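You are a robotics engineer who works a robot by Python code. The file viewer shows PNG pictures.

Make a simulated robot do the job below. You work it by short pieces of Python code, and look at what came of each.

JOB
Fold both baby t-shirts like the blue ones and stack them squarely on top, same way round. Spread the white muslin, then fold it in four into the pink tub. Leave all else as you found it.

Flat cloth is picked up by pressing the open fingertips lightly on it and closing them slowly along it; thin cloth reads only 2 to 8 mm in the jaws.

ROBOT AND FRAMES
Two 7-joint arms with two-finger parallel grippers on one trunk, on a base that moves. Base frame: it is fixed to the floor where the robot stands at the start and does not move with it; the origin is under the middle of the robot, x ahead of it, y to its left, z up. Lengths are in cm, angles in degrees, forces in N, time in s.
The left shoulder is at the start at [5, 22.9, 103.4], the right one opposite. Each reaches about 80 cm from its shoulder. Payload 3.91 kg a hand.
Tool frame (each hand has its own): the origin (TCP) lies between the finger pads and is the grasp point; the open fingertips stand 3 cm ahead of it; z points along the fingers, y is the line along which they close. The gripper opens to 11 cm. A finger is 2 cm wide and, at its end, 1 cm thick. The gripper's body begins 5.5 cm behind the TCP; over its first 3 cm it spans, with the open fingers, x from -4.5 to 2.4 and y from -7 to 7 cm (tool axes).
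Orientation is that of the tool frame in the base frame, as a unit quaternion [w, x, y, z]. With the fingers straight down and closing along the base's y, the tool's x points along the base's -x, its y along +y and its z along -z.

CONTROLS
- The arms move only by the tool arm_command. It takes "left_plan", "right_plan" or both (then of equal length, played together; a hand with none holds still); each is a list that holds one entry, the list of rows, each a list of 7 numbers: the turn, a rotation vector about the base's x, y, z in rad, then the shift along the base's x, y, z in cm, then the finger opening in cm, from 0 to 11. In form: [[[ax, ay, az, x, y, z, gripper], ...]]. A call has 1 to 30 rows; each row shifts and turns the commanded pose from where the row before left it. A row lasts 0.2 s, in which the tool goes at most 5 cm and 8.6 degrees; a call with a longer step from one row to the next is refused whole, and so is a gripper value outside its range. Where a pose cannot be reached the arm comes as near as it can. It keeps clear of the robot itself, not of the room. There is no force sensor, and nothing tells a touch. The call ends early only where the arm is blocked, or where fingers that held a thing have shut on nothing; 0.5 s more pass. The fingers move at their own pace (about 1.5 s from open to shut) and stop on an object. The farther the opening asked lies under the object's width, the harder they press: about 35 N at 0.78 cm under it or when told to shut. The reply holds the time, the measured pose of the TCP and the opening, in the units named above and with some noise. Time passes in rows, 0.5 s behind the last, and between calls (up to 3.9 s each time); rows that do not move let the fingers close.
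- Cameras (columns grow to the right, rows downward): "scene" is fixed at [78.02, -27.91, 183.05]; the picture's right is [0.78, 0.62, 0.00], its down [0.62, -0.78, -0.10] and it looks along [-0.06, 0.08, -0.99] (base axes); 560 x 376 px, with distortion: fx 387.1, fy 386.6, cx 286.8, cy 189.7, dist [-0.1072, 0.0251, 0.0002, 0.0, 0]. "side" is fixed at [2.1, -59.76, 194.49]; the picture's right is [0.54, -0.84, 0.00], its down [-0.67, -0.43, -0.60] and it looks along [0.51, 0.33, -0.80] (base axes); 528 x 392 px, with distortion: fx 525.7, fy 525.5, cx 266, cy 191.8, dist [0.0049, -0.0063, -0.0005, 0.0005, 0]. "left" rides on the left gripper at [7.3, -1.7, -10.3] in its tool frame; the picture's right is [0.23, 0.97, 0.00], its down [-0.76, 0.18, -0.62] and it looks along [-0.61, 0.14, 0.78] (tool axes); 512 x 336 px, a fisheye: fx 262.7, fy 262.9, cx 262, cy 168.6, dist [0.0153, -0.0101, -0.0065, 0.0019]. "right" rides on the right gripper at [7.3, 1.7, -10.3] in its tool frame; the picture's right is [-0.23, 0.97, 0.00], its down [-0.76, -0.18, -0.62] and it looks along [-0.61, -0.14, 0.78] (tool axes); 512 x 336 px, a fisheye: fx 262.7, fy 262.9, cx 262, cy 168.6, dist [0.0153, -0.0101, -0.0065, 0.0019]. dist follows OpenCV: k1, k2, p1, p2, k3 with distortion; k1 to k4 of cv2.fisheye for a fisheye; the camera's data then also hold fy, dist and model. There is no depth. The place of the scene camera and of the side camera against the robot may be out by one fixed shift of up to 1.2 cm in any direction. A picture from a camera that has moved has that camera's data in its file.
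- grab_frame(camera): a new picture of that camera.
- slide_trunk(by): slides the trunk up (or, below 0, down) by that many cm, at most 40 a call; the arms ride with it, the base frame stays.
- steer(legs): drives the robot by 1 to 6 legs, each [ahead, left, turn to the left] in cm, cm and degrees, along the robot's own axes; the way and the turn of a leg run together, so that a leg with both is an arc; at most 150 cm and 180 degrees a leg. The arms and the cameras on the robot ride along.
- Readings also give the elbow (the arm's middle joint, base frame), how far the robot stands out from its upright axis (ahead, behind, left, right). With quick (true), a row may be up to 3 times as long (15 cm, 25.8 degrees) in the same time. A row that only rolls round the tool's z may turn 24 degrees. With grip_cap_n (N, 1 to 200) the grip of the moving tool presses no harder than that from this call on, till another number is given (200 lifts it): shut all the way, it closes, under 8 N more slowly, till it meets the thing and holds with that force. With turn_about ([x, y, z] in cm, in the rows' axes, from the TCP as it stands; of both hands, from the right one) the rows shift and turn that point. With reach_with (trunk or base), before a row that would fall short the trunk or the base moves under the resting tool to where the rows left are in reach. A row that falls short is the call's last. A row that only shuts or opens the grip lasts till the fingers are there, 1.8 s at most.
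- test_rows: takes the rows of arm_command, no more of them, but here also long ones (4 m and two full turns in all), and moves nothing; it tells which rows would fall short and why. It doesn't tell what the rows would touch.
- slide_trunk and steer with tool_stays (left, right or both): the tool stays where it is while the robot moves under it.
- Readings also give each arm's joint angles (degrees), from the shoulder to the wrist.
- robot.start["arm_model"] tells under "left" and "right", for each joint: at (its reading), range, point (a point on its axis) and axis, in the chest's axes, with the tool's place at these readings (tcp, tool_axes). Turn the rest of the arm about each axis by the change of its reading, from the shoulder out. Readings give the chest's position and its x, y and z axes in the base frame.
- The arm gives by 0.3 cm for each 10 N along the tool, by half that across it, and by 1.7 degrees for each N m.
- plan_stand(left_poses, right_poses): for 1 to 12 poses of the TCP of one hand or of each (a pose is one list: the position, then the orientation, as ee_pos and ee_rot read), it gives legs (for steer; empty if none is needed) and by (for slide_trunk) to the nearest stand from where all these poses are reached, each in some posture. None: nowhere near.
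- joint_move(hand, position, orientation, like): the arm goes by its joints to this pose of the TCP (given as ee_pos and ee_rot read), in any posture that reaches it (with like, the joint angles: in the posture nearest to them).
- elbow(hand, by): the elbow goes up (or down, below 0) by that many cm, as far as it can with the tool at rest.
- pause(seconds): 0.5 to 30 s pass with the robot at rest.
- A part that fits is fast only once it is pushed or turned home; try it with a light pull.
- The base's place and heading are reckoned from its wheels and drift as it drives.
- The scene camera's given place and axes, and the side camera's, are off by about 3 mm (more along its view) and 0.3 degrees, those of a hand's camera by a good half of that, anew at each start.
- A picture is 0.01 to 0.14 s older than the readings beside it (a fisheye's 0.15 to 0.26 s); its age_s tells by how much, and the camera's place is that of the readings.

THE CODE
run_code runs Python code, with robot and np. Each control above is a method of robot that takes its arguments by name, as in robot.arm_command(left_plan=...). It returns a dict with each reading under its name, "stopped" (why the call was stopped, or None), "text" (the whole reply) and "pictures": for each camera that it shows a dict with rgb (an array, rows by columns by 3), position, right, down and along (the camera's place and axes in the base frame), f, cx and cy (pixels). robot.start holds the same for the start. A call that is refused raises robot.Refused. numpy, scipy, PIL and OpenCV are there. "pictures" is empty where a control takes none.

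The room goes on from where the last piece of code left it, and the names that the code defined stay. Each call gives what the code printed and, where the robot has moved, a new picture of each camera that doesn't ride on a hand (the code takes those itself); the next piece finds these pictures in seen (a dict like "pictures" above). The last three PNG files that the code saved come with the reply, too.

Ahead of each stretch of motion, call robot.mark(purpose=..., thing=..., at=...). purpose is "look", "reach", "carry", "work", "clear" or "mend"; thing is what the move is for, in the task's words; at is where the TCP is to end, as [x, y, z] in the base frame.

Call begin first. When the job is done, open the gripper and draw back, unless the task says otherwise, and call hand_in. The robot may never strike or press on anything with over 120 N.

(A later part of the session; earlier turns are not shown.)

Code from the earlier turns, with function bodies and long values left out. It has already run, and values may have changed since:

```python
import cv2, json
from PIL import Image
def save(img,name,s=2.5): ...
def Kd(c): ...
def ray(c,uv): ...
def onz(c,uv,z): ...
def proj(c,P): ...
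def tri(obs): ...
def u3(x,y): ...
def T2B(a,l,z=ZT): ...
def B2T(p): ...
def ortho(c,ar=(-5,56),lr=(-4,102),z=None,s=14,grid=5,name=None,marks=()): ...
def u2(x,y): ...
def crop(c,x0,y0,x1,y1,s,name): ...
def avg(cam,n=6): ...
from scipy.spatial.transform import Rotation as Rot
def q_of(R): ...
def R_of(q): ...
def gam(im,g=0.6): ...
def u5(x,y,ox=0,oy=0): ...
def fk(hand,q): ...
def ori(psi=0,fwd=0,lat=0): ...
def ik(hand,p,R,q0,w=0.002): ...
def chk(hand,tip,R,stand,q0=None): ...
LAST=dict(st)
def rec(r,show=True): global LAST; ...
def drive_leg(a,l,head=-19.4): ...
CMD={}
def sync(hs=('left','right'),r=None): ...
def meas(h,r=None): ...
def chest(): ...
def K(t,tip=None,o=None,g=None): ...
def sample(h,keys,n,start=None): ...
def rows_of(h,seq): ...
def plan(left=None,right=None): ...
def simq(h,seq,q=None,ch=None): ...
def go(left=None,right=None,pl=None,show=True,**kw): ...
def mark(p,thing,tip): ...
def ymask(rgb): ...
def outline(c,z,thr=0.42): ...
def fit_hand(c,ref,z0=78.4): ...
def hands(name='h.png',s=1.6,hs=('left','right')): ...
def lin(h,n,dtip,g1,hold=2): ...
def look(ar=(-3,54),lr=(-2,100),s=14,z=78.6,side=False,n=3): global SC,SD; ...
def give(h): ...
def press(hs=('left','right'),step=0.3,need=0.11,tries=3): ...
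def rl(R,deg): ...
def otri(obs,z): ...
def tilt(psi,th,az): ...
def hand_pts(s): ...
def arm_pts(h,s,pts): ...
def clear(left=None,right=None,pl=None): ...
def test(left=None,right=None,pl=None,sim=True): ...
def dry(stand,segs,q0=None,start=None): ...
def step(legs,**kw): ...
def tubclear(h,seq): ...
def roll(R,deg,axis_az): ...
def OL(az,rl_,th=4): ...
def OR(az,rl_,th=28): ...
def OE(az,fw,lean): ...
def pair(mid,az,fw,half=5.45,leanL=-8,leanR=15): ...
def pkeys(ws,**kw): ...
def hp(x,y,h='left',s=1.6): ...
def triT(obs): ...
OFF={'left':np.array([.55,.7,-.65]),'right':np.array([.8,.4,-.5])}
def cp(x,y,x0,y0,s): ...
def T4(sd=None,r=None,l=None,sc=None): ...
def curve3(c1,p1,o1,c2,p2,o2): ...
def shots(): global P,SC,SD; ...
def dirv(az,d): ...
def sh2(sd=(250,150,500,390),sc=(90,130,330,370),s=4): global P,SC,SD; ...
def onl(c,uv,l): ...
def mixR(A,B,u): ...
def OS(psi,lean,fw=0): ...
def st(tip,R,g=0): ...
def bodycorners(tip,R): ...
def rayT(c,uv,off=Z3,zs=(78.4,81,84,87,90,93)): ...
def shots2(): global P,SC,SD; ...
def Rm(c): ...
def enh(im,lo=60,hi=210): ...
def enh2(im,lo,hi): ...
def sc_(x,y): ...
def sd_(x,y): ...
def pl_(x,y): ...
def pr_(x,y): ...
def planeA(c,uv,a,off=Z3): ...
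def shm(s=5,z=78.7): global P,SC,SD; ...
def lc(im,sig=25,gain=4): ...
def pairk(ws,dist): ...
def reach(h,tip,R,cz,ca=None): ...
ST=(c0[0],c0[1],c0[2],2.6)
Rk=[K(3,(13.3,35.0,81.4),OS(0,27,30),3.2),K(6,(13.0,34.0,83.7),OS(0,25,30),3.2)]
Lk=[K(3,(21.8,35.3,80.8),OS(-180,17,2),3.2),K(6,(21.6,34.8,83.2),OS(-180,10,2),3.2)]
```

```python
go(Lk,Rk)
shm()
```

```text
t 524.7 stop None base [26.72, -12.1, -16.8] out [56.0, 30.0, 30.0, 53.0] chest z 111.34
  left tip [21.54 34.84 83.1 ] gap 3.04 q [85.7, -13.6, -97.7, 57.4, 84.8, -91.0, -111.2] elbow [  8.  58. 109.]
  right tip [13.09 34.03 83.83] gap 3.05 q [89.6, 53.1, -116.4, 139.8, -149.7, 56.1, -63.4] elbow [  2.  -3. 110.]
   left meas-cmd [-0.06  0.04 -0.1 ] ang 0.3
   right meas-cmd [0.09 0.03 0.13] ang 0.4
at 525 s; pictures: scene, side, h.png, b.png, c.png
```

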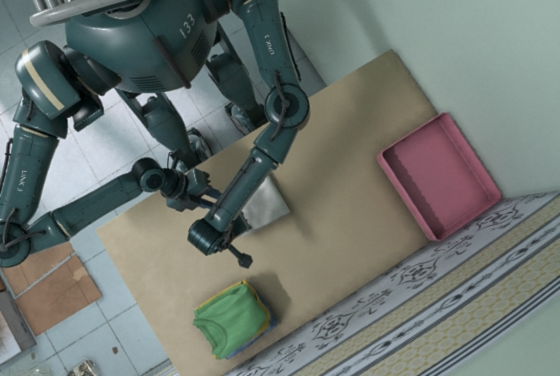

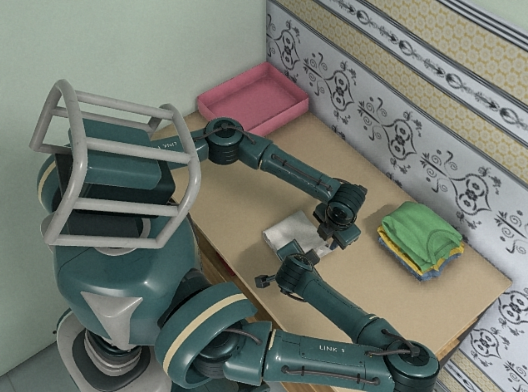

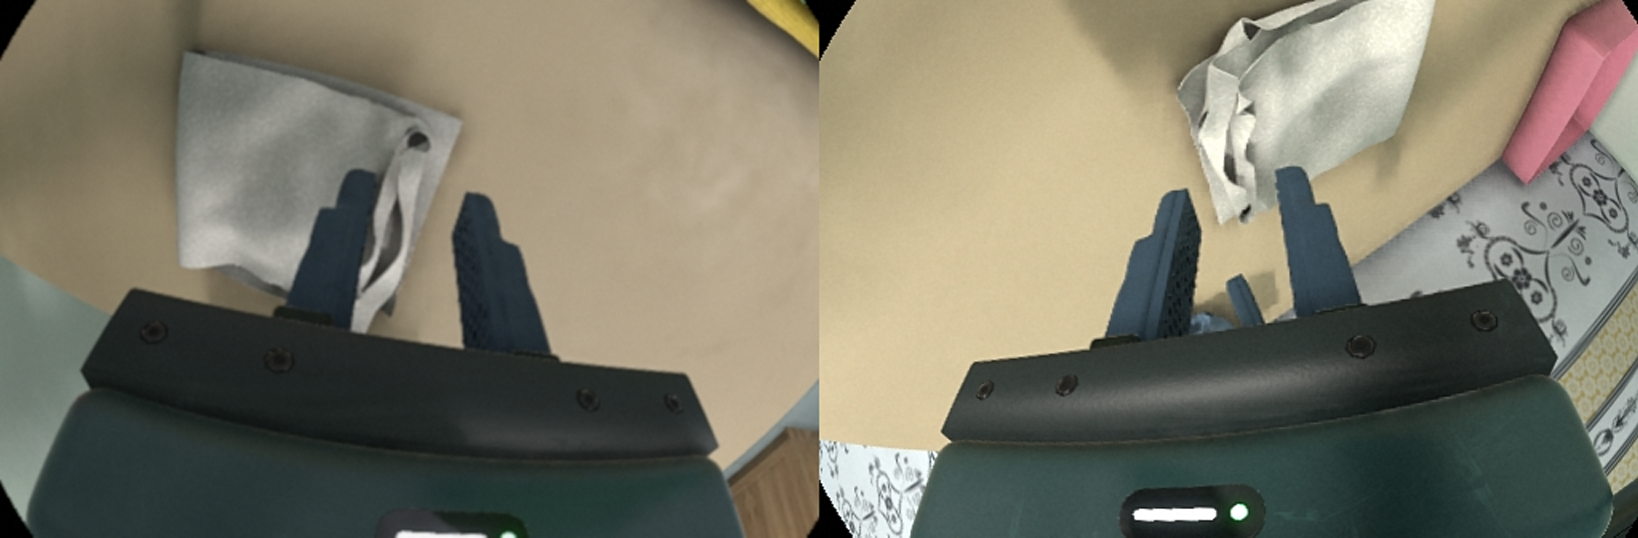

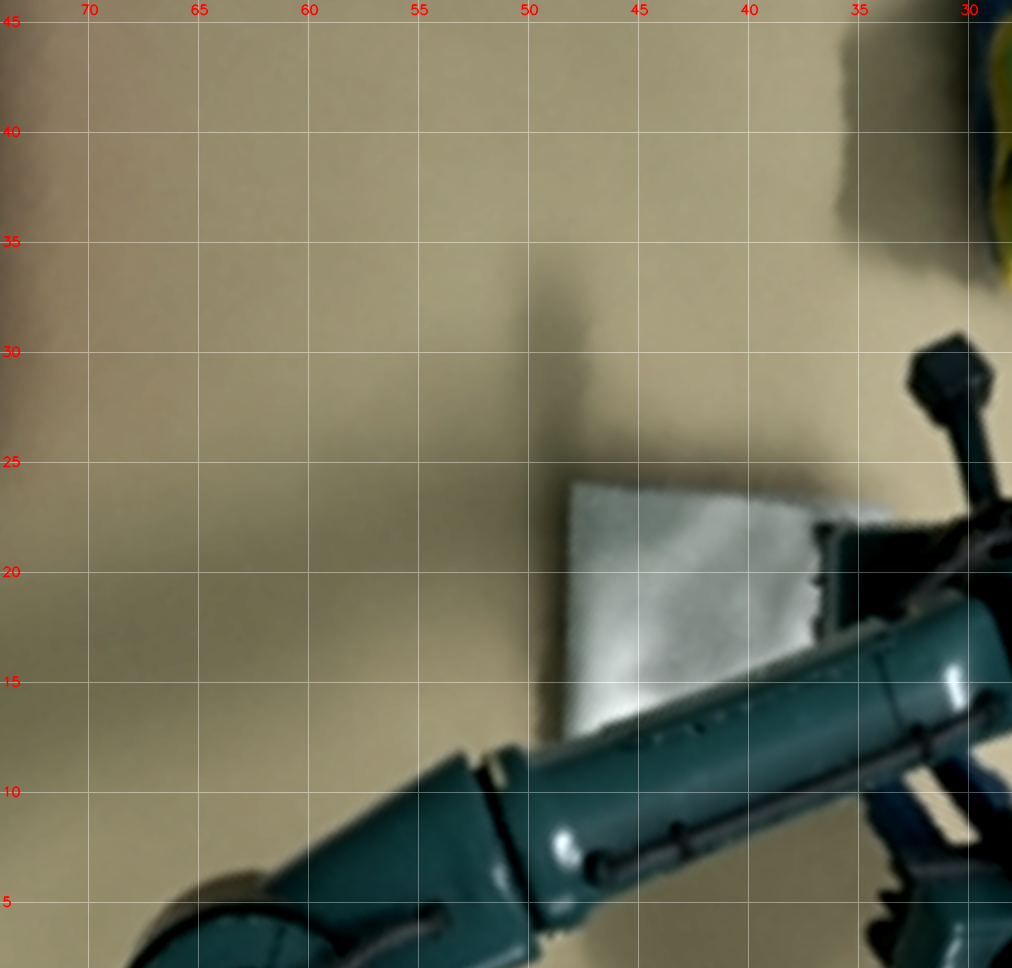

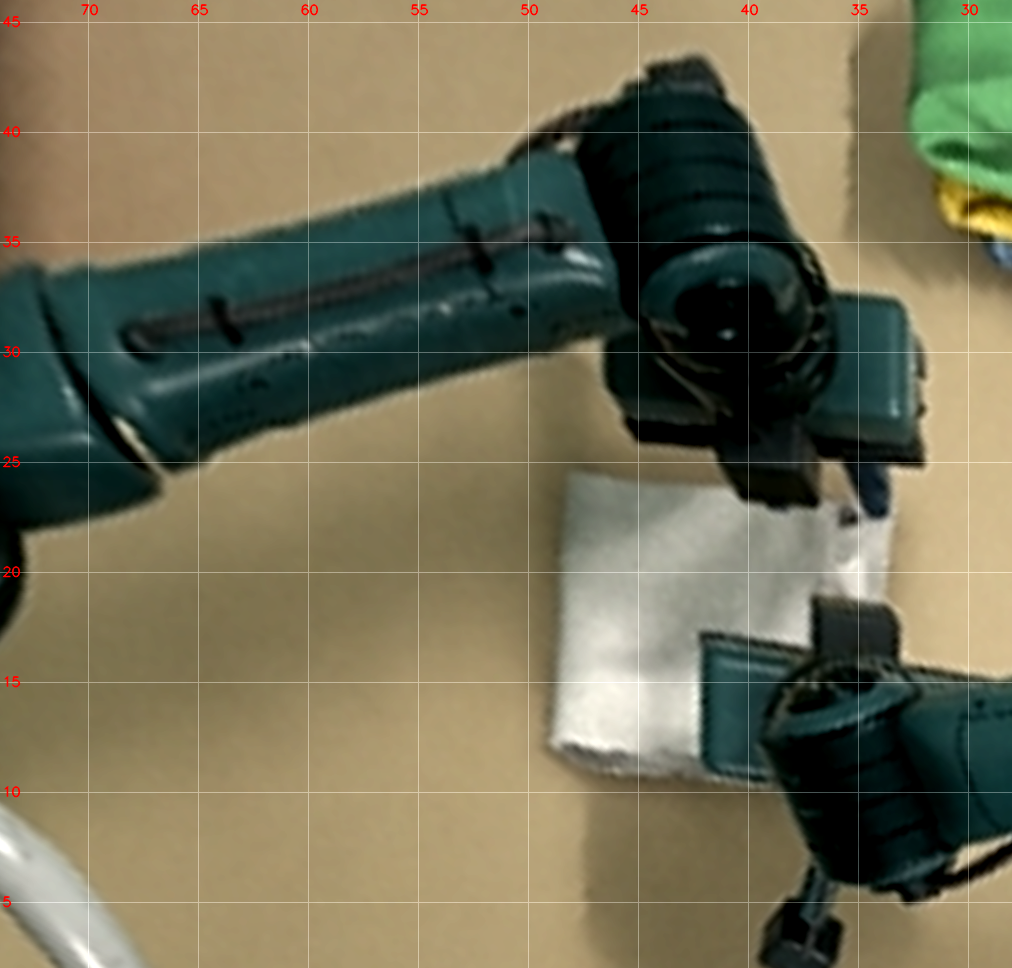

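```python
cr=avg('right',5); cl=avg('left',5)
im1=cv2.resize(cr['rgb'][0:160,210:400],None,fx=5,fy=5,interpolation=cv2.INTER_CUBIC)
im2=cv2.resize(cl['rgb'][20:220,100:310],None,fx=4,fy=4,interpolation=cv2.INTER_CUBIC)
Image.fromarray(np.hstack([enh(im2,30,190),im1])).save('a.png')
for nm,c,uv,z in [('L far right',cl,(461/1.6,119/1.6),78.0),('L tube',cl,(418/1.6,140/1.6),79.3),('L fold far',cl,(187/1.6,52/1.6),78.4),('L fold near',cl,(179/1.6,266/1.6),78.8)]:
    print(nm,B2T(onz(c,uv,z)[0]).round(1))
print(triT([(cl,(418/1.6,140/1.6),OFF['left']),(cr,((1245-819)/1.6,215/1.6),OFF['right'])]))
```

```text
L far right [23.5 34.2 78. ]
L tube [22.4 35.7 79.3]
L fold far [24.1 48.6 78.4]
L fold near [10.1 49.6 78.8]
(array([21.8, 34.9, 79.8]), [0.12, 0.12])
at 525 s; pictures: a.png
```

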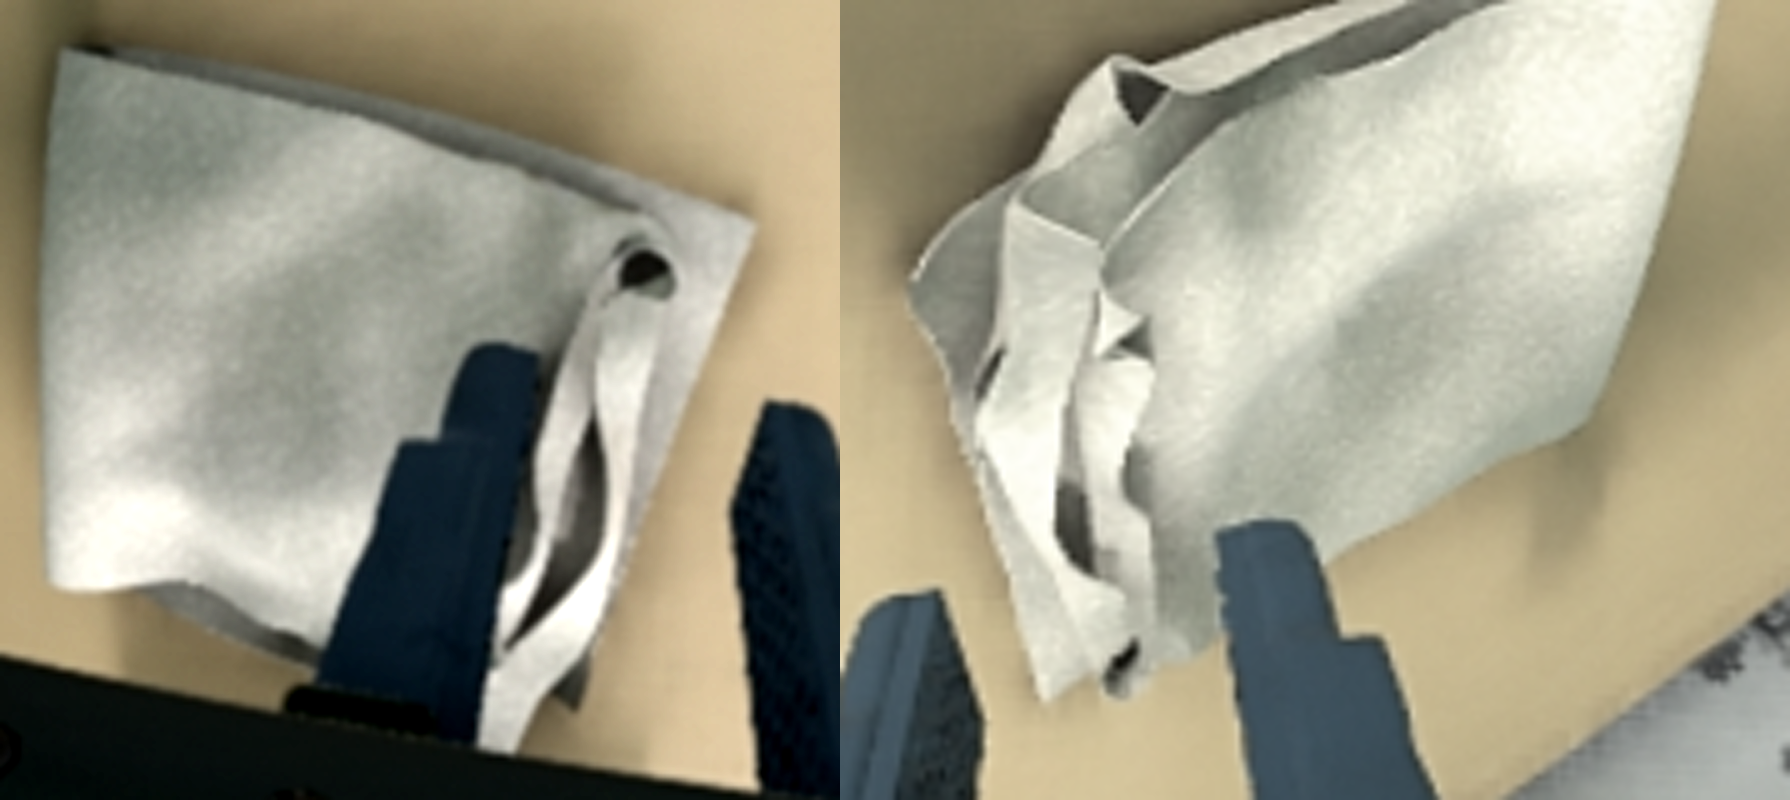

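```python
print([j['range'] for j in robot.start['arm_model']['left']['joints']] if 'joints' in robot.start['arm_model']['left'] else robot.start['arm_model']['left'])
print(ST, chest()[0])
```

```text
{'at': [106.31, 27.4, -93.79, 77.06, 103.69, -96.8, 50.43], 'range': [[-66.0, 170.0], [-23.0, 147.0], [-147.0, 147.0], [2.0, 144.0], [-164.0, 164.0], [-115.0, 115.0], [-172.0, 172.0]], 'point': [[5.0, 16.46, 0.0], [5.0, 22.9, 0.0], [12.92, 27.18, 2.32], [32.33, 35.4, 7.86], [39.92, 29.39, 9.46], [52.94, 13.88, 11.9], [52.92, 13.85, 6.4]], 'axis': [[0.0, -1.0, 0.0], [-0.2808, 0.0, 0.9598], [-0.8521, -0.4603, -0.2492], [0.2509, 0.0587, -0.9662], [-0.6385, 0.7603, -0.1196], [-0.7663, -0.6425, 0.0068], [0.0045, 0.0053, 1.0]], 'slides': [False, False, False, False, False, False, False], 'tcp': [52.86, 13.78, -7.1], 'tool_axes': [[-1.0, -0.0071, 0.0045], [-0.0071, 1.0, -0.0053], [-0.0045, -0.0053, -1.0]]}
(np.float64(-25.69110734486288), np.float64(42.63724197687665), np.float64(111.4), 2.6) [-25.70386118  42.64335259 111.34      ]
at 525 s; pictures: none, as the robot has not moved
```

```python
RG=OS(-183,-10,2)
L1=[K(4,(20,41,85.2),OS(-181,2,2),3.6),K(9,(17.8,47.8,81.6),RG,3.6)]
R1=[K(4,(9,30,88),OS(0,18,28),4),K(9,(3,23,94),OS(0,8,24),6)]
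L2=[K(3,(17.8,47.8,78.2),RG,3.6)]
L3=[K(5,(17.8,44.5,85),OS(-183,-4,2),0),K(10,(18,43,94),OS(-180,0,2),0)]
L4=[K(8,(24,55,101),OS(-155,0,8),0),K(16,(33,74,102),OE(-22,20,3),0),K(24,(43,86.5,99.5),OE(0,33,8),0)]
L5=[K(5,(44.5,87,92),OE(0,35,8),0),K(10,(39,87,86),OE(0,28,8),0),K(16,(32.5,87,80.6),OE(0,18,8),0)]
cur,q=dry(ST,[(L1,R1),(L2,None),(L3,None),(L4,None),(L5,None)])
test(L1,R1)
```

```text
seg: arms 4.8(row 0) lwall 12.8 bwall 20.9 | left err 0.00 q [80, 27, -93, 100, 82, -74, -112] | right err 6.71 q [153, 59, -146, 143, -79, 59, -107]
seg: arms 18.9(row 0) lwall 12.9 bwall 24.1 | left err 0.00 q [77, 26, -95, 98, 79, -71, -113] | right err 6.71 q [153, 59, -146, 143, -79, 59, -107]
seg: arms 13.5(row 9) lwall 14.1 bwall 24.1 | left err 0.00 q [95, 12, -87, 92, 93, -93, -103] | right err 6.71 q [153, 59, -146, 143, -79, 59, -107]
seg: arms 14.7(row 0) lwall 3.7 bwall 7.6 | left err 0.00 q [95, 42, -85, 54, 74, -67, -77] | right err 6.71 q [153, 59, -146, 143, -79, 59, -107]
seg: arms 40.9(row 5) lwall 1.9 bwall 6.2 | left err 0.00 q [79, 53, -91, 71, 73, -64, -68] | right err 6.71 q [153, 59, -146, 143, -79, 59, -107]
left rows 9 max step 1.99 max turn 2.4
  ik err 0.0 end q [  81.   27.  -93.  100.   82.  -74. -112.] elbow l range 61 79 end elbow [  6.  79. 107.]
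right rows 9 max step 2.33 max turn 2.2
  ik err 6.72 end q [ 153.   59. -146.  143.  -79.   60. -107.] elbow l range -6 0 end elbow [ -9.  -6. 126.]
right hand would fall short: row 2, 3, 4, 5, 6, 7, 8, 9 (row 2: joint 4 at its end (1 is at the shoulder); short by 0.8 cm and 1.0 degrees; the last pose is in reach with the trunk moved by -20.0 cm; with reach_with the robot looks for a place from which the rows are in reach)
clear: arms 4.8 (row 0), left wall 12.8, back wall 20.9, lowest body z 88.6
at 525 s; pictures: scene, side
```

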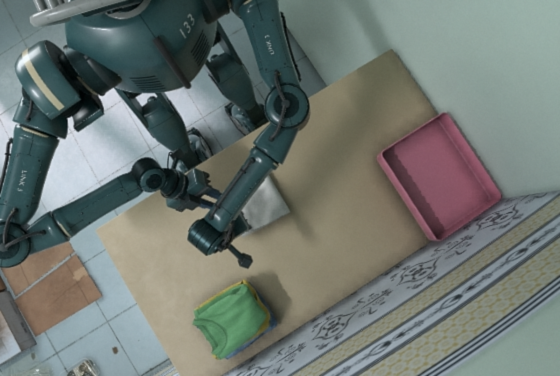

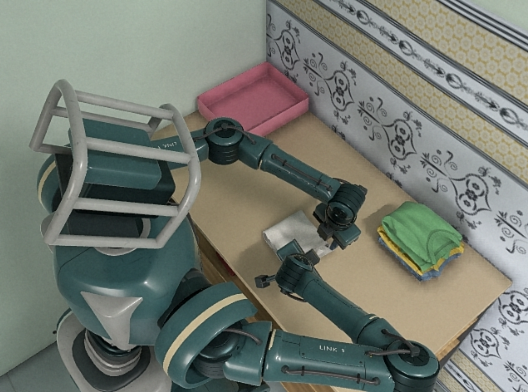

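```python
R1=[K(4,(12.5,30,87.5),OS(0,16,18),4),K(9,(10,21,93),OS(0,2,2),6)]
test(L1,R1)
def walls(segs):
    cur=dict(CMD['left']); q=np.array(LAST['left_joint angles'],float); ch=chest()
    for k in segs:
        n=int(k[-1]['t']); S=sample('left',k,n,cur); Q=simq('left',S,q,ch); cur=S[-1]; q=Q[-1][0]
        out=[]
        for s,qq in zip(S,Q):
            A,r=arm_pts('left',s,qq[2]); A0,r0=arm_pts('left',s,None)
            out.append((98.4-(A0[:,1]+r0).max(),98.4-(A[len(A0):,1]+r[len(A0):]).max(),51.8-(A[:,0]+r).max(),qq[1]))
        o=np.array(out); print('hand-lwall %.1f arm-lwall %.1f bwall %.1f err %.2f tub %s'%(o[:,0].min(),o[:,1].min(),o[:,2].min(),o[:,3].max(),tubclear('left',S)),q.round(0),'elbow',np.round(Q[-1][2][3],0))
L4=[K(8,(24,55,101),OS(-155,0,8),0),K(16,(33,74,102),OE(-22,20,5),0),K(24,(43,86.3,99.5),OE(0,33,13),0)]
L5=[K(5,(44.5,86.7,92),OE(0,35,13),0),K(10,(39,86.7,86),OE(0,28,13),0),K(16,(32.5,86.7,80.6),OE(0,18,13),0)]
walls([L1,L2,L3,L4,L5])
```

```text
left rows 9 max step 1.99 max turn 2.4
  ik err 0.0 end q [  81.   27.  -93.  100.   82.  -74. -112.] elbow l range 61 79 end elbow [  6.  79. 107.]
right rows 9 max step 2.4 max turn 4.2
  ik err 0.0 end q [ 117.   64. -113.  131.  -81.   82. -113.] elbow l range -6 -3 end elbow [ -4.  -6. 118.]
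every row is in reach
clear: arms 1.8 (row 2), left wall 12.8, back wall 20.9, lowest body z 88.7
hand-lwall 40.9 arm-lwall 12.8 bwall 20.9 err 0.00 tub 19.0 [  81.   27.  -93.  100.   82.  -74. -112.] elbow [  6.  79. 107.]
hand-lwall 40.9 arm-lwall 12.9 bwall 24.1 err 0.00 tub 18.4 [  77.   26.  -95.   98.   79.  -71. -113.] elbow [  6.  79. 105.]
hand-lwall 42.2 arm-lwall 14.1 bwall 24.1 err 0.00 tub 19.5 [  95.   12.  -87.   92.   93.  -93. -103.] elbow [  9.  72. 114.]
hand-lwall 5.2 arm-lwall 3.8 bwall 7.5 err 0.00 tub 13.4 [ 95.  41. -87.  56.  69. -69. -71.] elbow [  2.  86. 114.]
hand-lwall 4.8 arm-lwall 2.4 bwall 6.2 err 0.00 tub -1.1 [ 80.  51. -94.  73.  67. -66. -62.] elbow [ -2.  90. 108.]
at 525 s; pictures: scene, side
```

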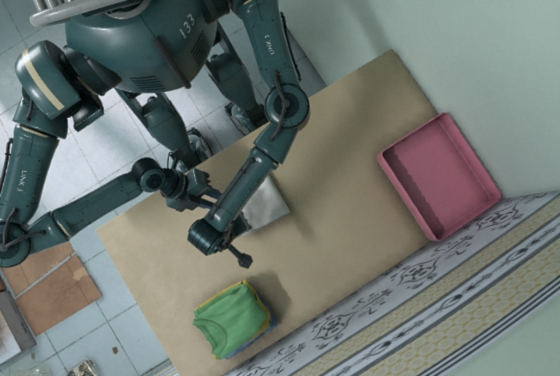

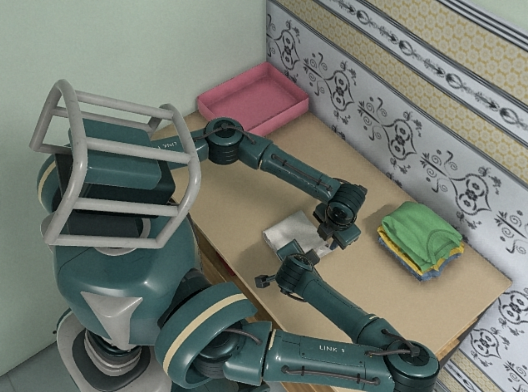

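```python
R1=[K(4,(12.5,29.5,87),OS(0,21,25),4),K(10,(10,21,93),OS(0,4,4),6)]
L1=[K(4,(20.3,41,85.2),OS(-181,2,2),3.6),K(10,(17.8,47.8,81.6),RG,3.6)]
test(L1,R1)
```

```text
left rows 10 max step 2.01 max turn 2.0
  ik err 0.0 end q [  81.   27.  -93.  100.   82.  -74. -112.] elbow l range 61 79 end elbow [  6.  79. 107.]
right rows 10 max step 1.85 max turn 4.5
  ik err 0.0 end q [ 118.   66. -113.  132.  -82.   80. -114.] elbow l range -7 -3 end elbow [ -6.  -7. 117.]
every row is in reach
clear: arms 3.1 (row 2), left wall 12.8, back wall 20.8, lowest body z 88.2
at 525 s; pictures: scene, side
```

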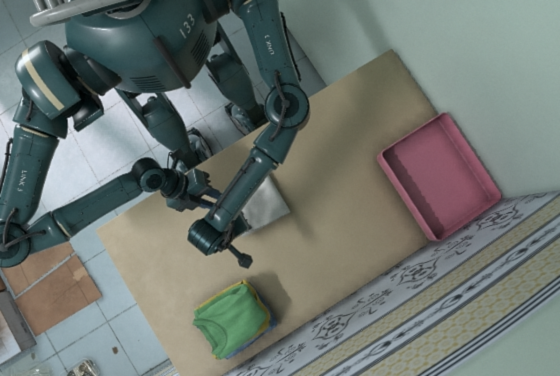

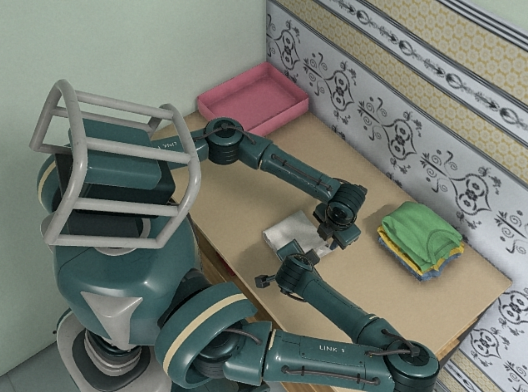

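```python
mark('reach','white muslin',(17.8,47.8,81.6))
go(L1,R1)
shm()
```

```text
t 527.7 stop None base [26.72, -12.09, -16.8] out [53.0, 30.0, 41.0, 57.0] chest z 111.47
  left tip [17.71 47.79 81.56] gap 3.64 q [80.4, 26.6, -93.1, 100.0, 82.2, -74.5, -111.7] elbow [  6.  79. 107.]
  right tip [10.01 21.03 93.05] gap 5.95 q [120.1, 66.0, -115.7, 132.4, -81.9, 78.3, -113.5] elbow [ -6.  -7. 118.]
   left meas-cmd [-0.09 -0.01 -0.04] ang 0.4
   right meas-cmd [0.01 0.03 0.05] ang 0.2
at 528 s; pictures: scene, side, h.png, b.png, c.png
```

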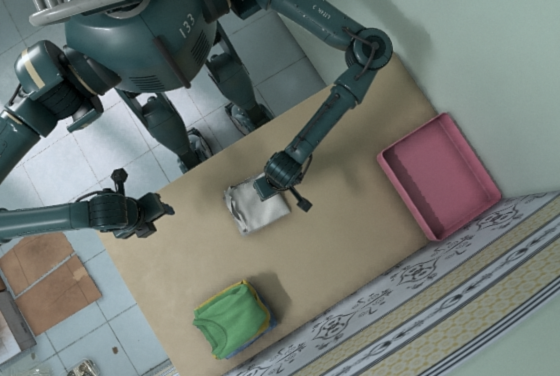

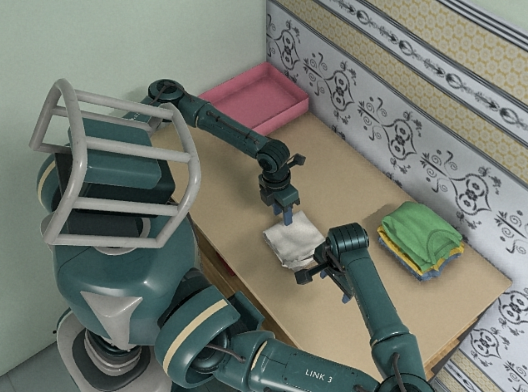

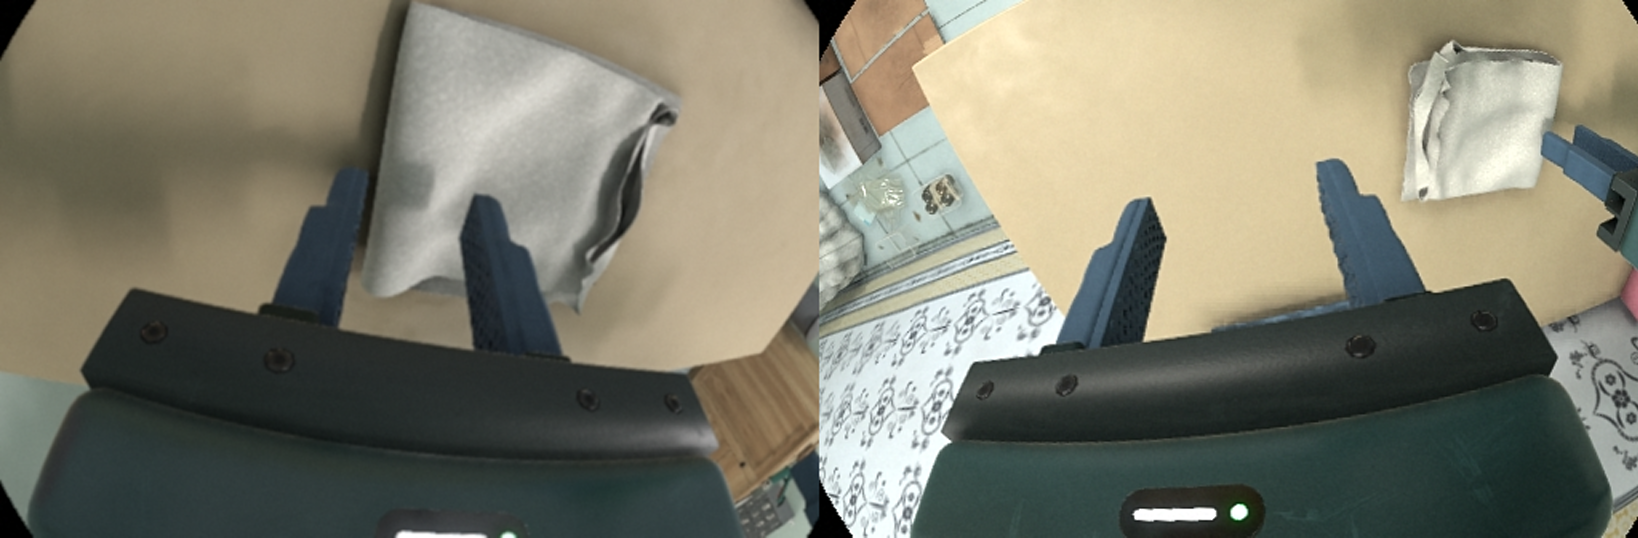

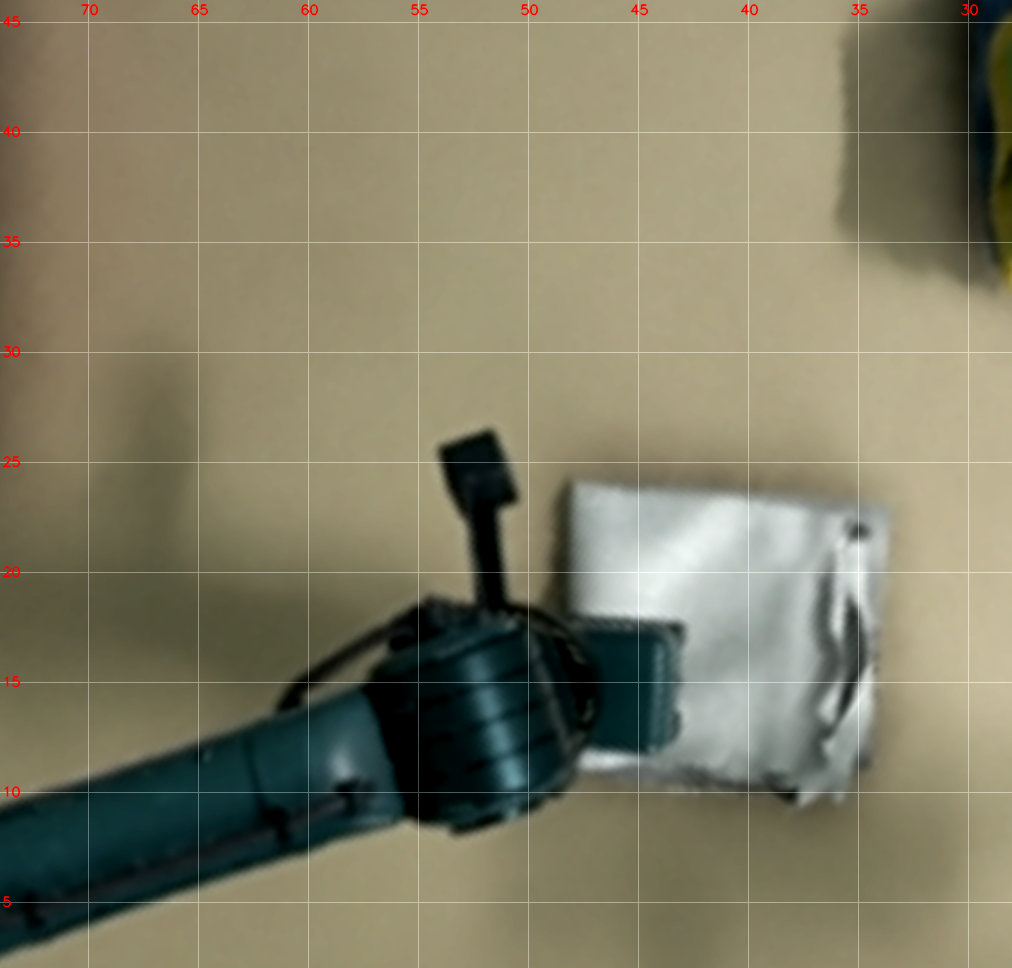

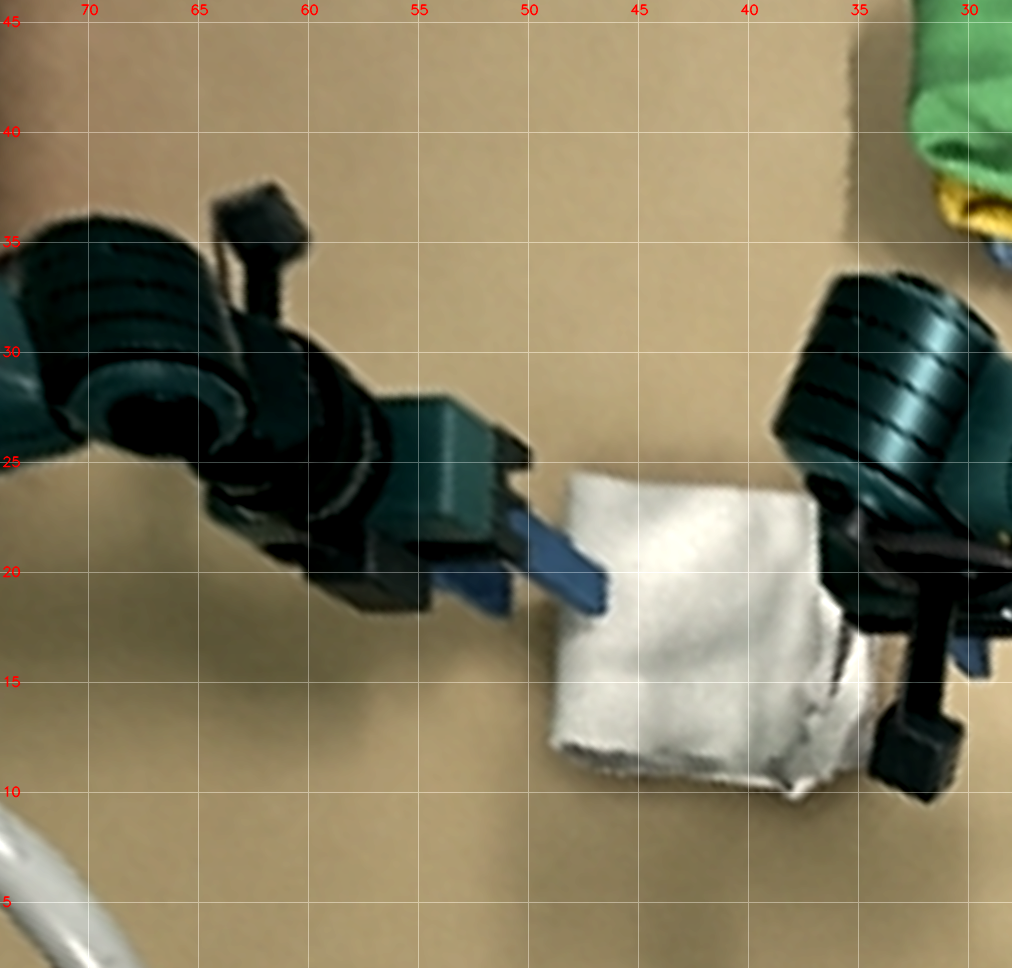

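```python
cr=avg('right',6); cl=avg('left',6)
im1=cv2.resize(cr['rgb'][15:135,355:475],None,fx=7,fy=7,interpolation=cv2.INTER_CUBIC)
im2=cv2.resize(cl['rgb'][0:210,215:440],None,fx=4,fy=4,interpolation=cv2.INTER_CUBIC)
Image.fromarray(np.hstack([enh(im2,30,200),enh(im1,60,255)])).save('a.png')
A=ortho(cl,(8,27),(30,53),z=78.3,s=36,grid=2); B=ortho(cr,(8,27),(30,53),z=78.4,s=36,grid=2)
Image.fromarray(np.hstack([enh(A,30,200),enh(B,60,255)])).save('b.png')
```

```text
at 528 s; pictures: a.png, b.png
```

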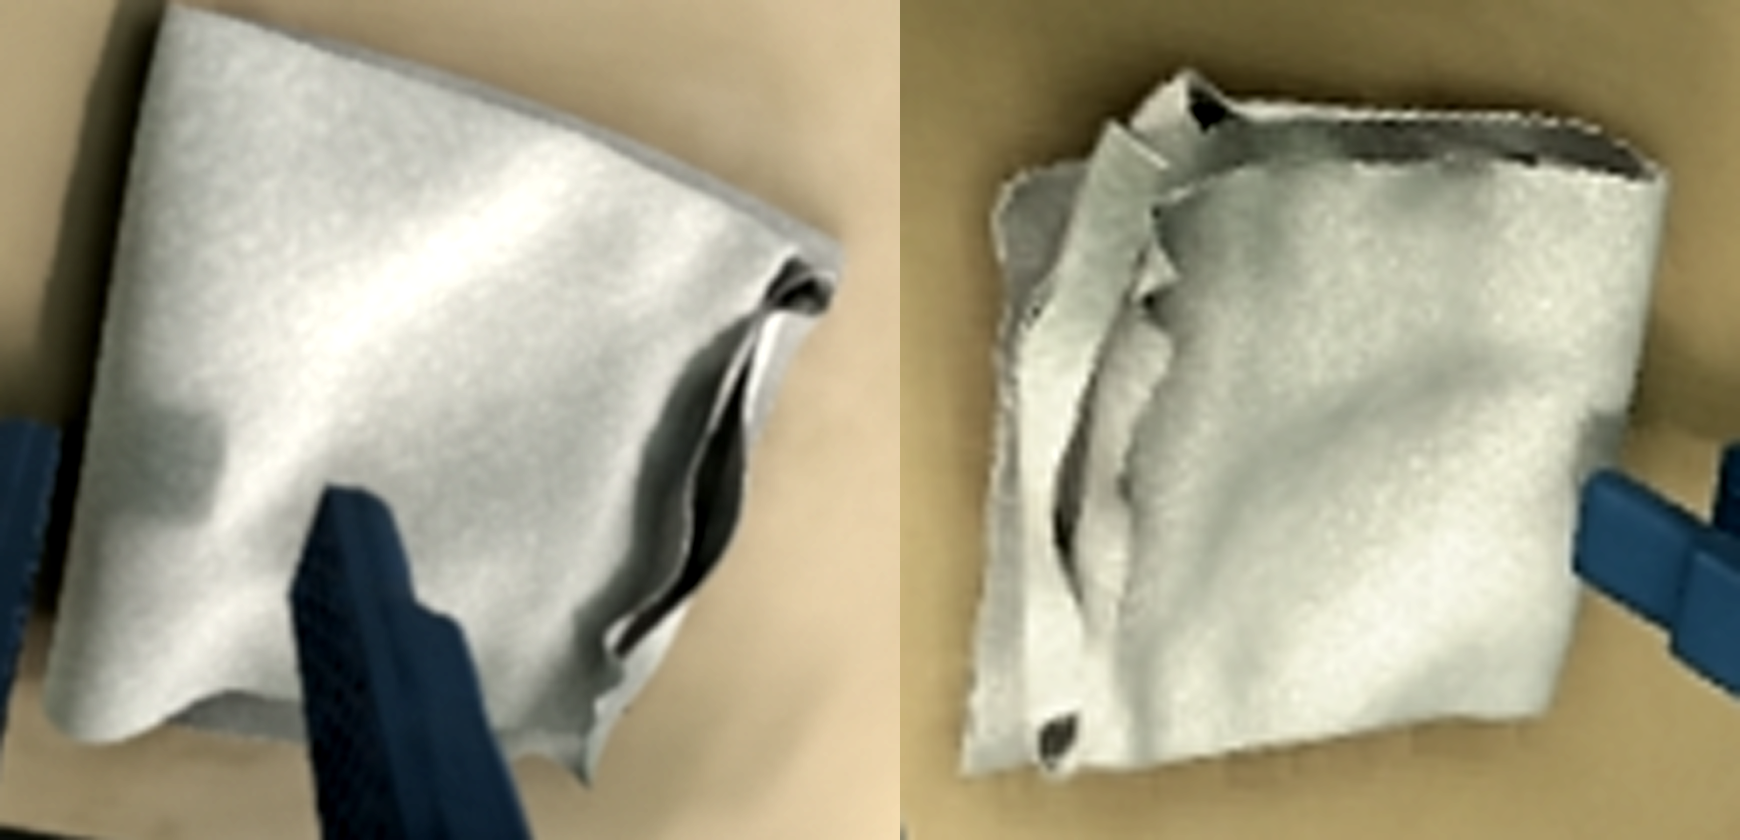

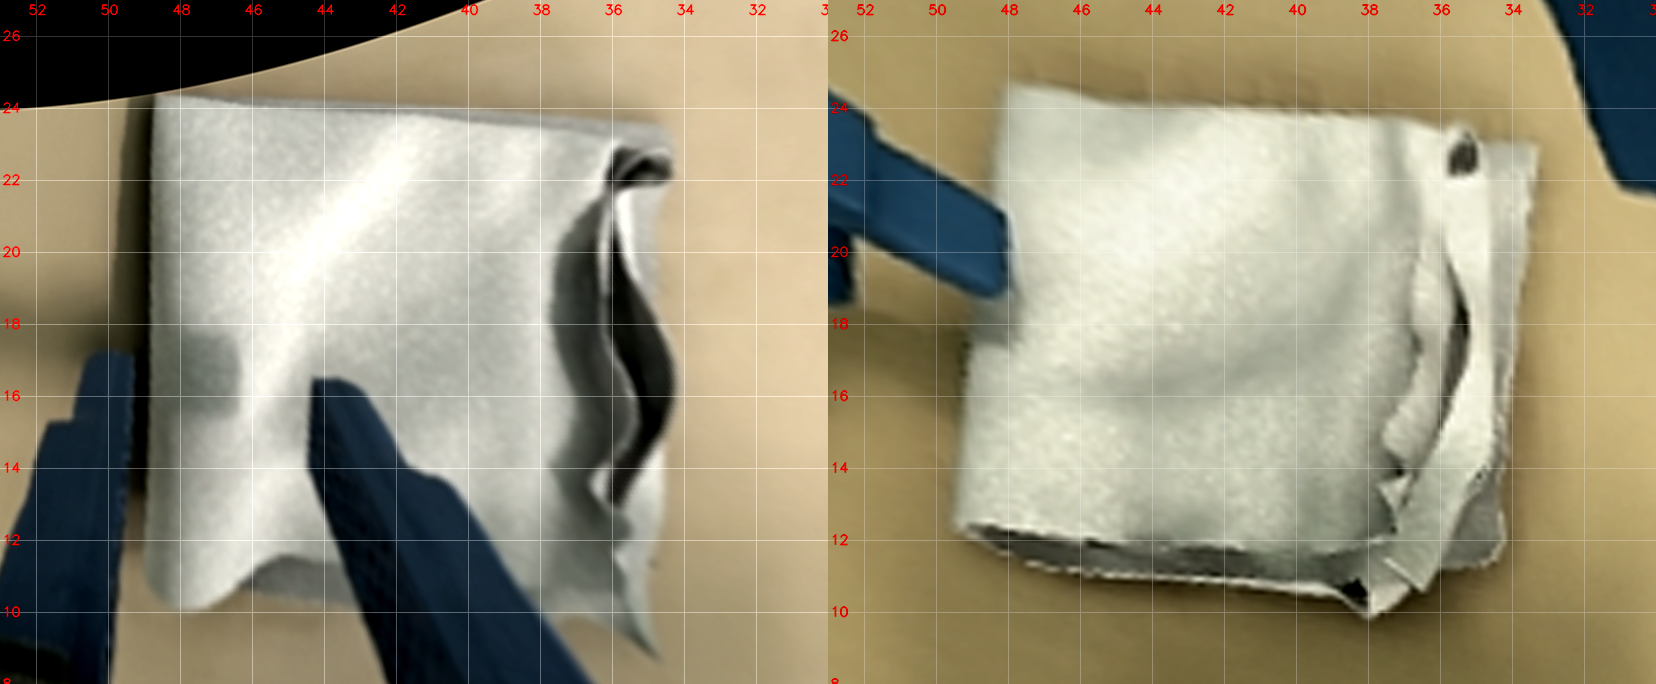

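```python
def OY(psi,lean,fw=0):
    return Rot.from_euler('y',-fw,degrees=True).as_matrix()@Rot.from_euler('x',lean,degrees=True).as_matrix()@ori(psi)
L2=[K(5,(17.8,47.4,78.2),RG,3.6)]
for ps in (90,-90):
    Rk=[K(7,(14.5,31,88.5),OY(ps/2,14,2),6.6),K(14,(17.6,39.2,81.6),OY(ps,26,0),7)]
    Lk=L2+[K(14,(17.8,47.4,78.2),RG,3.6)]
    print(ps); test(Lk,Rk)
    dry(ST,[(Lk,Rk),(None,[K(3,(17.6,39.3,79.0),OY(ps,26,0),7),K(10,(17.6,34,78.8),OY(ps,26,0),7)])])
```

```text
90
left rows 14 max step 0.95 max turn 0.0
  ik err 0.0 end q [  77.   25.  -95.   98.   79.  -71. -112.] elbow l range 79 79 end elbow [  6.  79. 105.]
right rows 14 max step 1.71 max turn 6.6
  ik err 3.49 end q [ 117.   21. -146.  115.  -98.   13. -171.] elbow l range -6 11 end elbow [  8.  11. 123.]
right hand would fall short: row 11, 12, 13, 14 (row 11: joint 7 at its end (1 is at the shoulder); short by 1.5 cm and 6.0 degrees; another posture of the arm reaches the last pose; with reach_with the robot looks for a place from which the rows are in reach)
clear: arms 3.5 (row 13), left wall 13.0, back wall 24.1, lowest body z 85.4
seg: arms 3.5(row 13) lwall 13.0 bwall 24.1 | left err 0.00 q [77, 26, -95, 98, 79, -71, -112] | right err 3.51 q [117, 21, -146, 115, -98, 13, -171]
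seg: arms 2.9(row 2) lwall 13.5 bwall 24.1 | left err 0.00 q [77, 26, -95, 98, 79, -71, -112] | right err 4.05 q [112, 31, -146, 116, -109, 17, -171]
-90
left rows 14 max step 0.95 max turn 0.0
  ik err 0.0 end q [  77.   25.  -95.   98.   79.  -71. -112.] elbow l range 79 79 end elbow [  6.  79. 105.]
right rows 14 max step 1.74 max turn 6.7
  ik err 0.0 end q [  96.   37. -117.  106.  -80.   42.  -26.] elbow l range -6 4 end elbow [  7.   4. 113.]
every row is in reach
clear: arms 3.1 (row 13), left wall 13.0, back wall 24.1, lowest body z 85.4
seg: arms 3.1(row 13) lwall 13.0 bwall 24.1 | left err 0.00 q [77, 26, -95, 98, 79, -71, -112] | right err 0.00 q [96, 37, -117, 106, -80, 42, -26]
seg: arms 1.2(row 2) lwall 13.5 bwall 24.1 | left err 0.00 q [77, 26, -95, 98, 79, -71, -112] | right err 0.00 q [93, 44, -119, 107, -80, 41, -34]
at 528 s; pictures: scene, side
```

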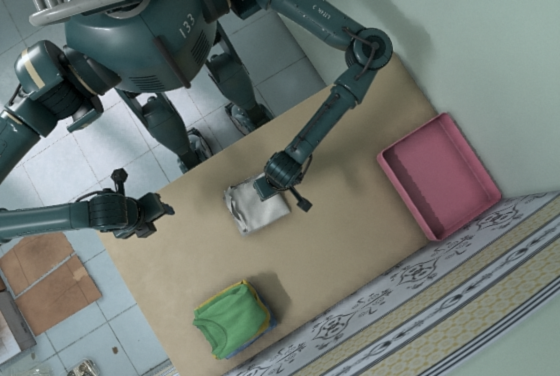

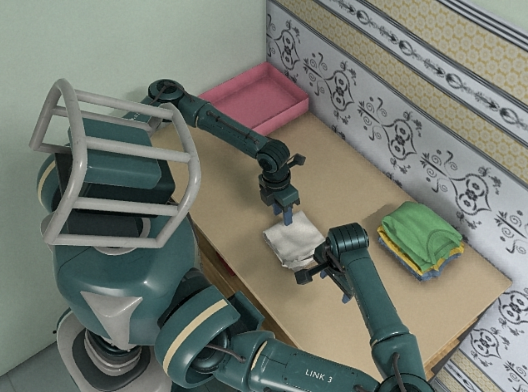

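```python
RG=OS(-182,-11,2)
RS=OY(-90,34,0)
Lk=[K(5,(17.8,47.4,78.3),RG,3.6),K(14,(17.8,47.4,78.3),RG,3.6)]
Rk=[K(7,(14.5,31,88.5),OY(-45,19,2),6.6),K(14,(17.6,39.0,81.8),RS,7)]
test(Lk,Rk)
dry(ST,[(Lk,Rk),(None,[K(3,(17.6,39.4,79.1),RS,7),K(10,(17.6,34,78.9),RS,7)])]);
```

```text
left rows 14 max step 0.92 max turn 0.3
  ik err 0.0 end q [  77.   26.  -95.   98.   79.  -70. -112.] elbow l range 79 79 end elbow [  6.  79. 105.]
right rows 14 max step 1.73 max turn 6.9
  ik err 0.0 end q [  94.   42. -116.  107.  -74.   36.  -35.] elbow l range -6 2 end elbow [  6.   2. 112.]
every row is in reach
clear: arms 4.9 (row 13), left wall 12.9, back wall 24.1, lowest body z 85.4
seg: arms 4.9(row 13) lwall 13.0 bwall 24.1 | left err 0.00 q [77, 26, -95, 98, 79, -71, -112] | right err 0.00 q [94, 41, -116, 107, -74, 36, -35]
seg: arms 3.2(row 2) lwall 13.2 bwall 24.1 | left err 0.00 q [77, 26, -95, 98, 79, -71, -112] | right err 0.00 q [90, 49, -117, 106, -72, 36, -46]
at 528 s; pictures: scene, side
```

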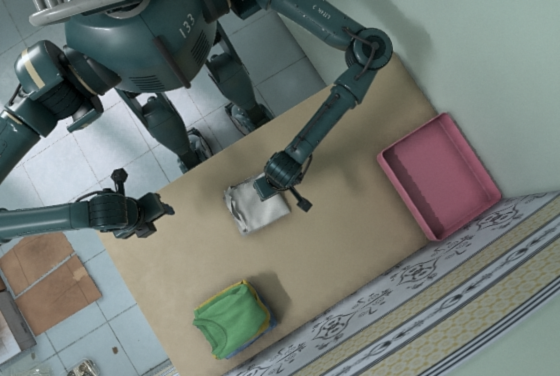

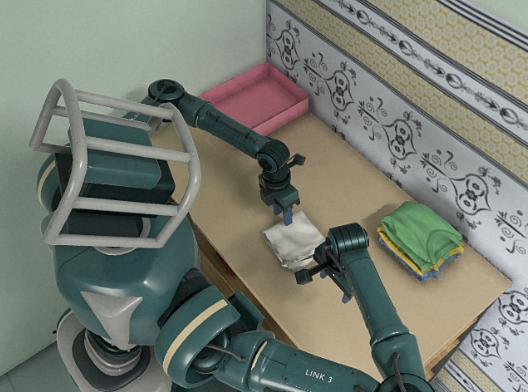

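```python
mark('work','white muslin',(17.6,39.0,81.8))
go(Lk,Rk)
press(('left',),step=0.2,need=0.15,tries=3)
P=hands('h.png')
```

```text
t 531.0 stop None base [26.72, -12.1, -16.8] out [53.0, 30.0, 40.0, 49.0] chest z 111.36
  left tip [17.73 47.45 78.26] gap 3.64 q [76.8, 26.1, -94.5, 98.0, 79.1, -71.0, -111.6] elbow [  6.  79. 105.]
  right tip [17.58 39.   81.83] gap 6.85 q [95.3, 41.1, -118.1, 107.1, -72.7, 35.0, -35.0] elbow [  6.   2. 113.]
   left meas-cmd [-0.07  0.05 -0.04] ang 0.3
   right meas-cmd [-0.02  0.    0.03] ang 0.4
{'left': (0.25, array([17.73, 47.43, 78.15]))}
at 532 s; pictures: scene, side, h.png
```

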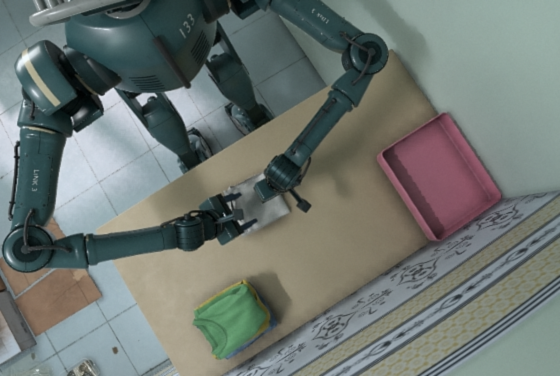

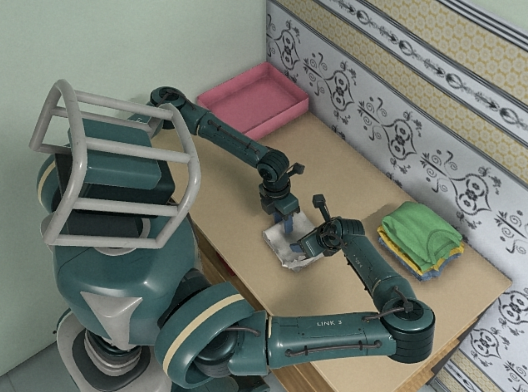

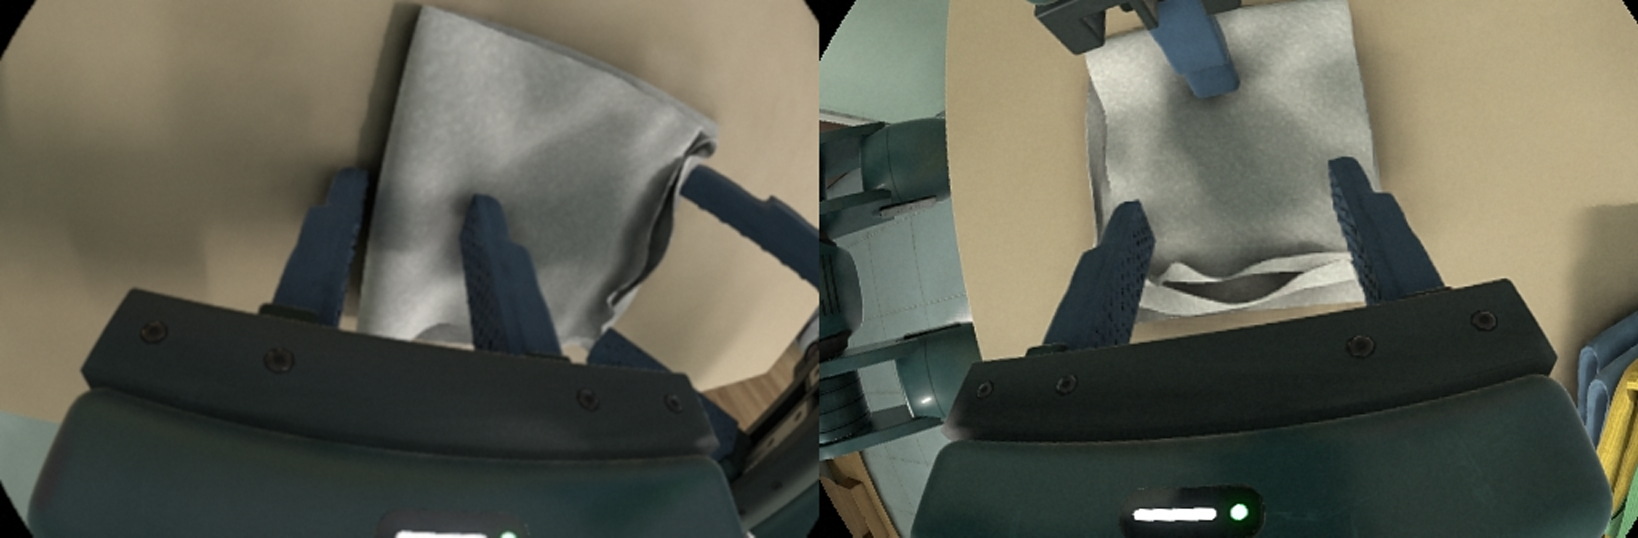

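```python
RG=OS(-182,-7,2)
mark('work','white muslin',(17.6,35.6,78.9))
Lk=[K(3,(17.8,47.4,77.72),RG,3.6),K(10,(17.8,47.4,77.72),RG,3.6)]
Rk=[K(3,(17.6,39.5,79.4),RS,7),K(10,(17.6,35.8,79.0),RS,7)]
go(Lk,Rk)
P=hands('h.png')
```

```text
t 534.1 stop None base [26.72, -12.1, -16.8] out [53.0, 30.0, 39.0, 51.0] chest z 111.35
  left tip [17.71 47.41 77.96] gap 3.64 q [77.6, 23.4, -95.6, 96.6, 78.2, -73.9, -109.9] elbow [  6.  78. 105.]
  right tip [17.53 35.76 79.03] gap 6.84 q [91.0, 45.7, -118.0, 106.0, -72.6, 34.7, -42.0] elbow [  4.   0. 111.]
   left meas-cmd [-0.09  0.01  0.24] ang 0.2
   right meas-cmd [-0.07 -0.04  0.03] ang 0.3
at 534 s; pictures: scene, side, h.png
```

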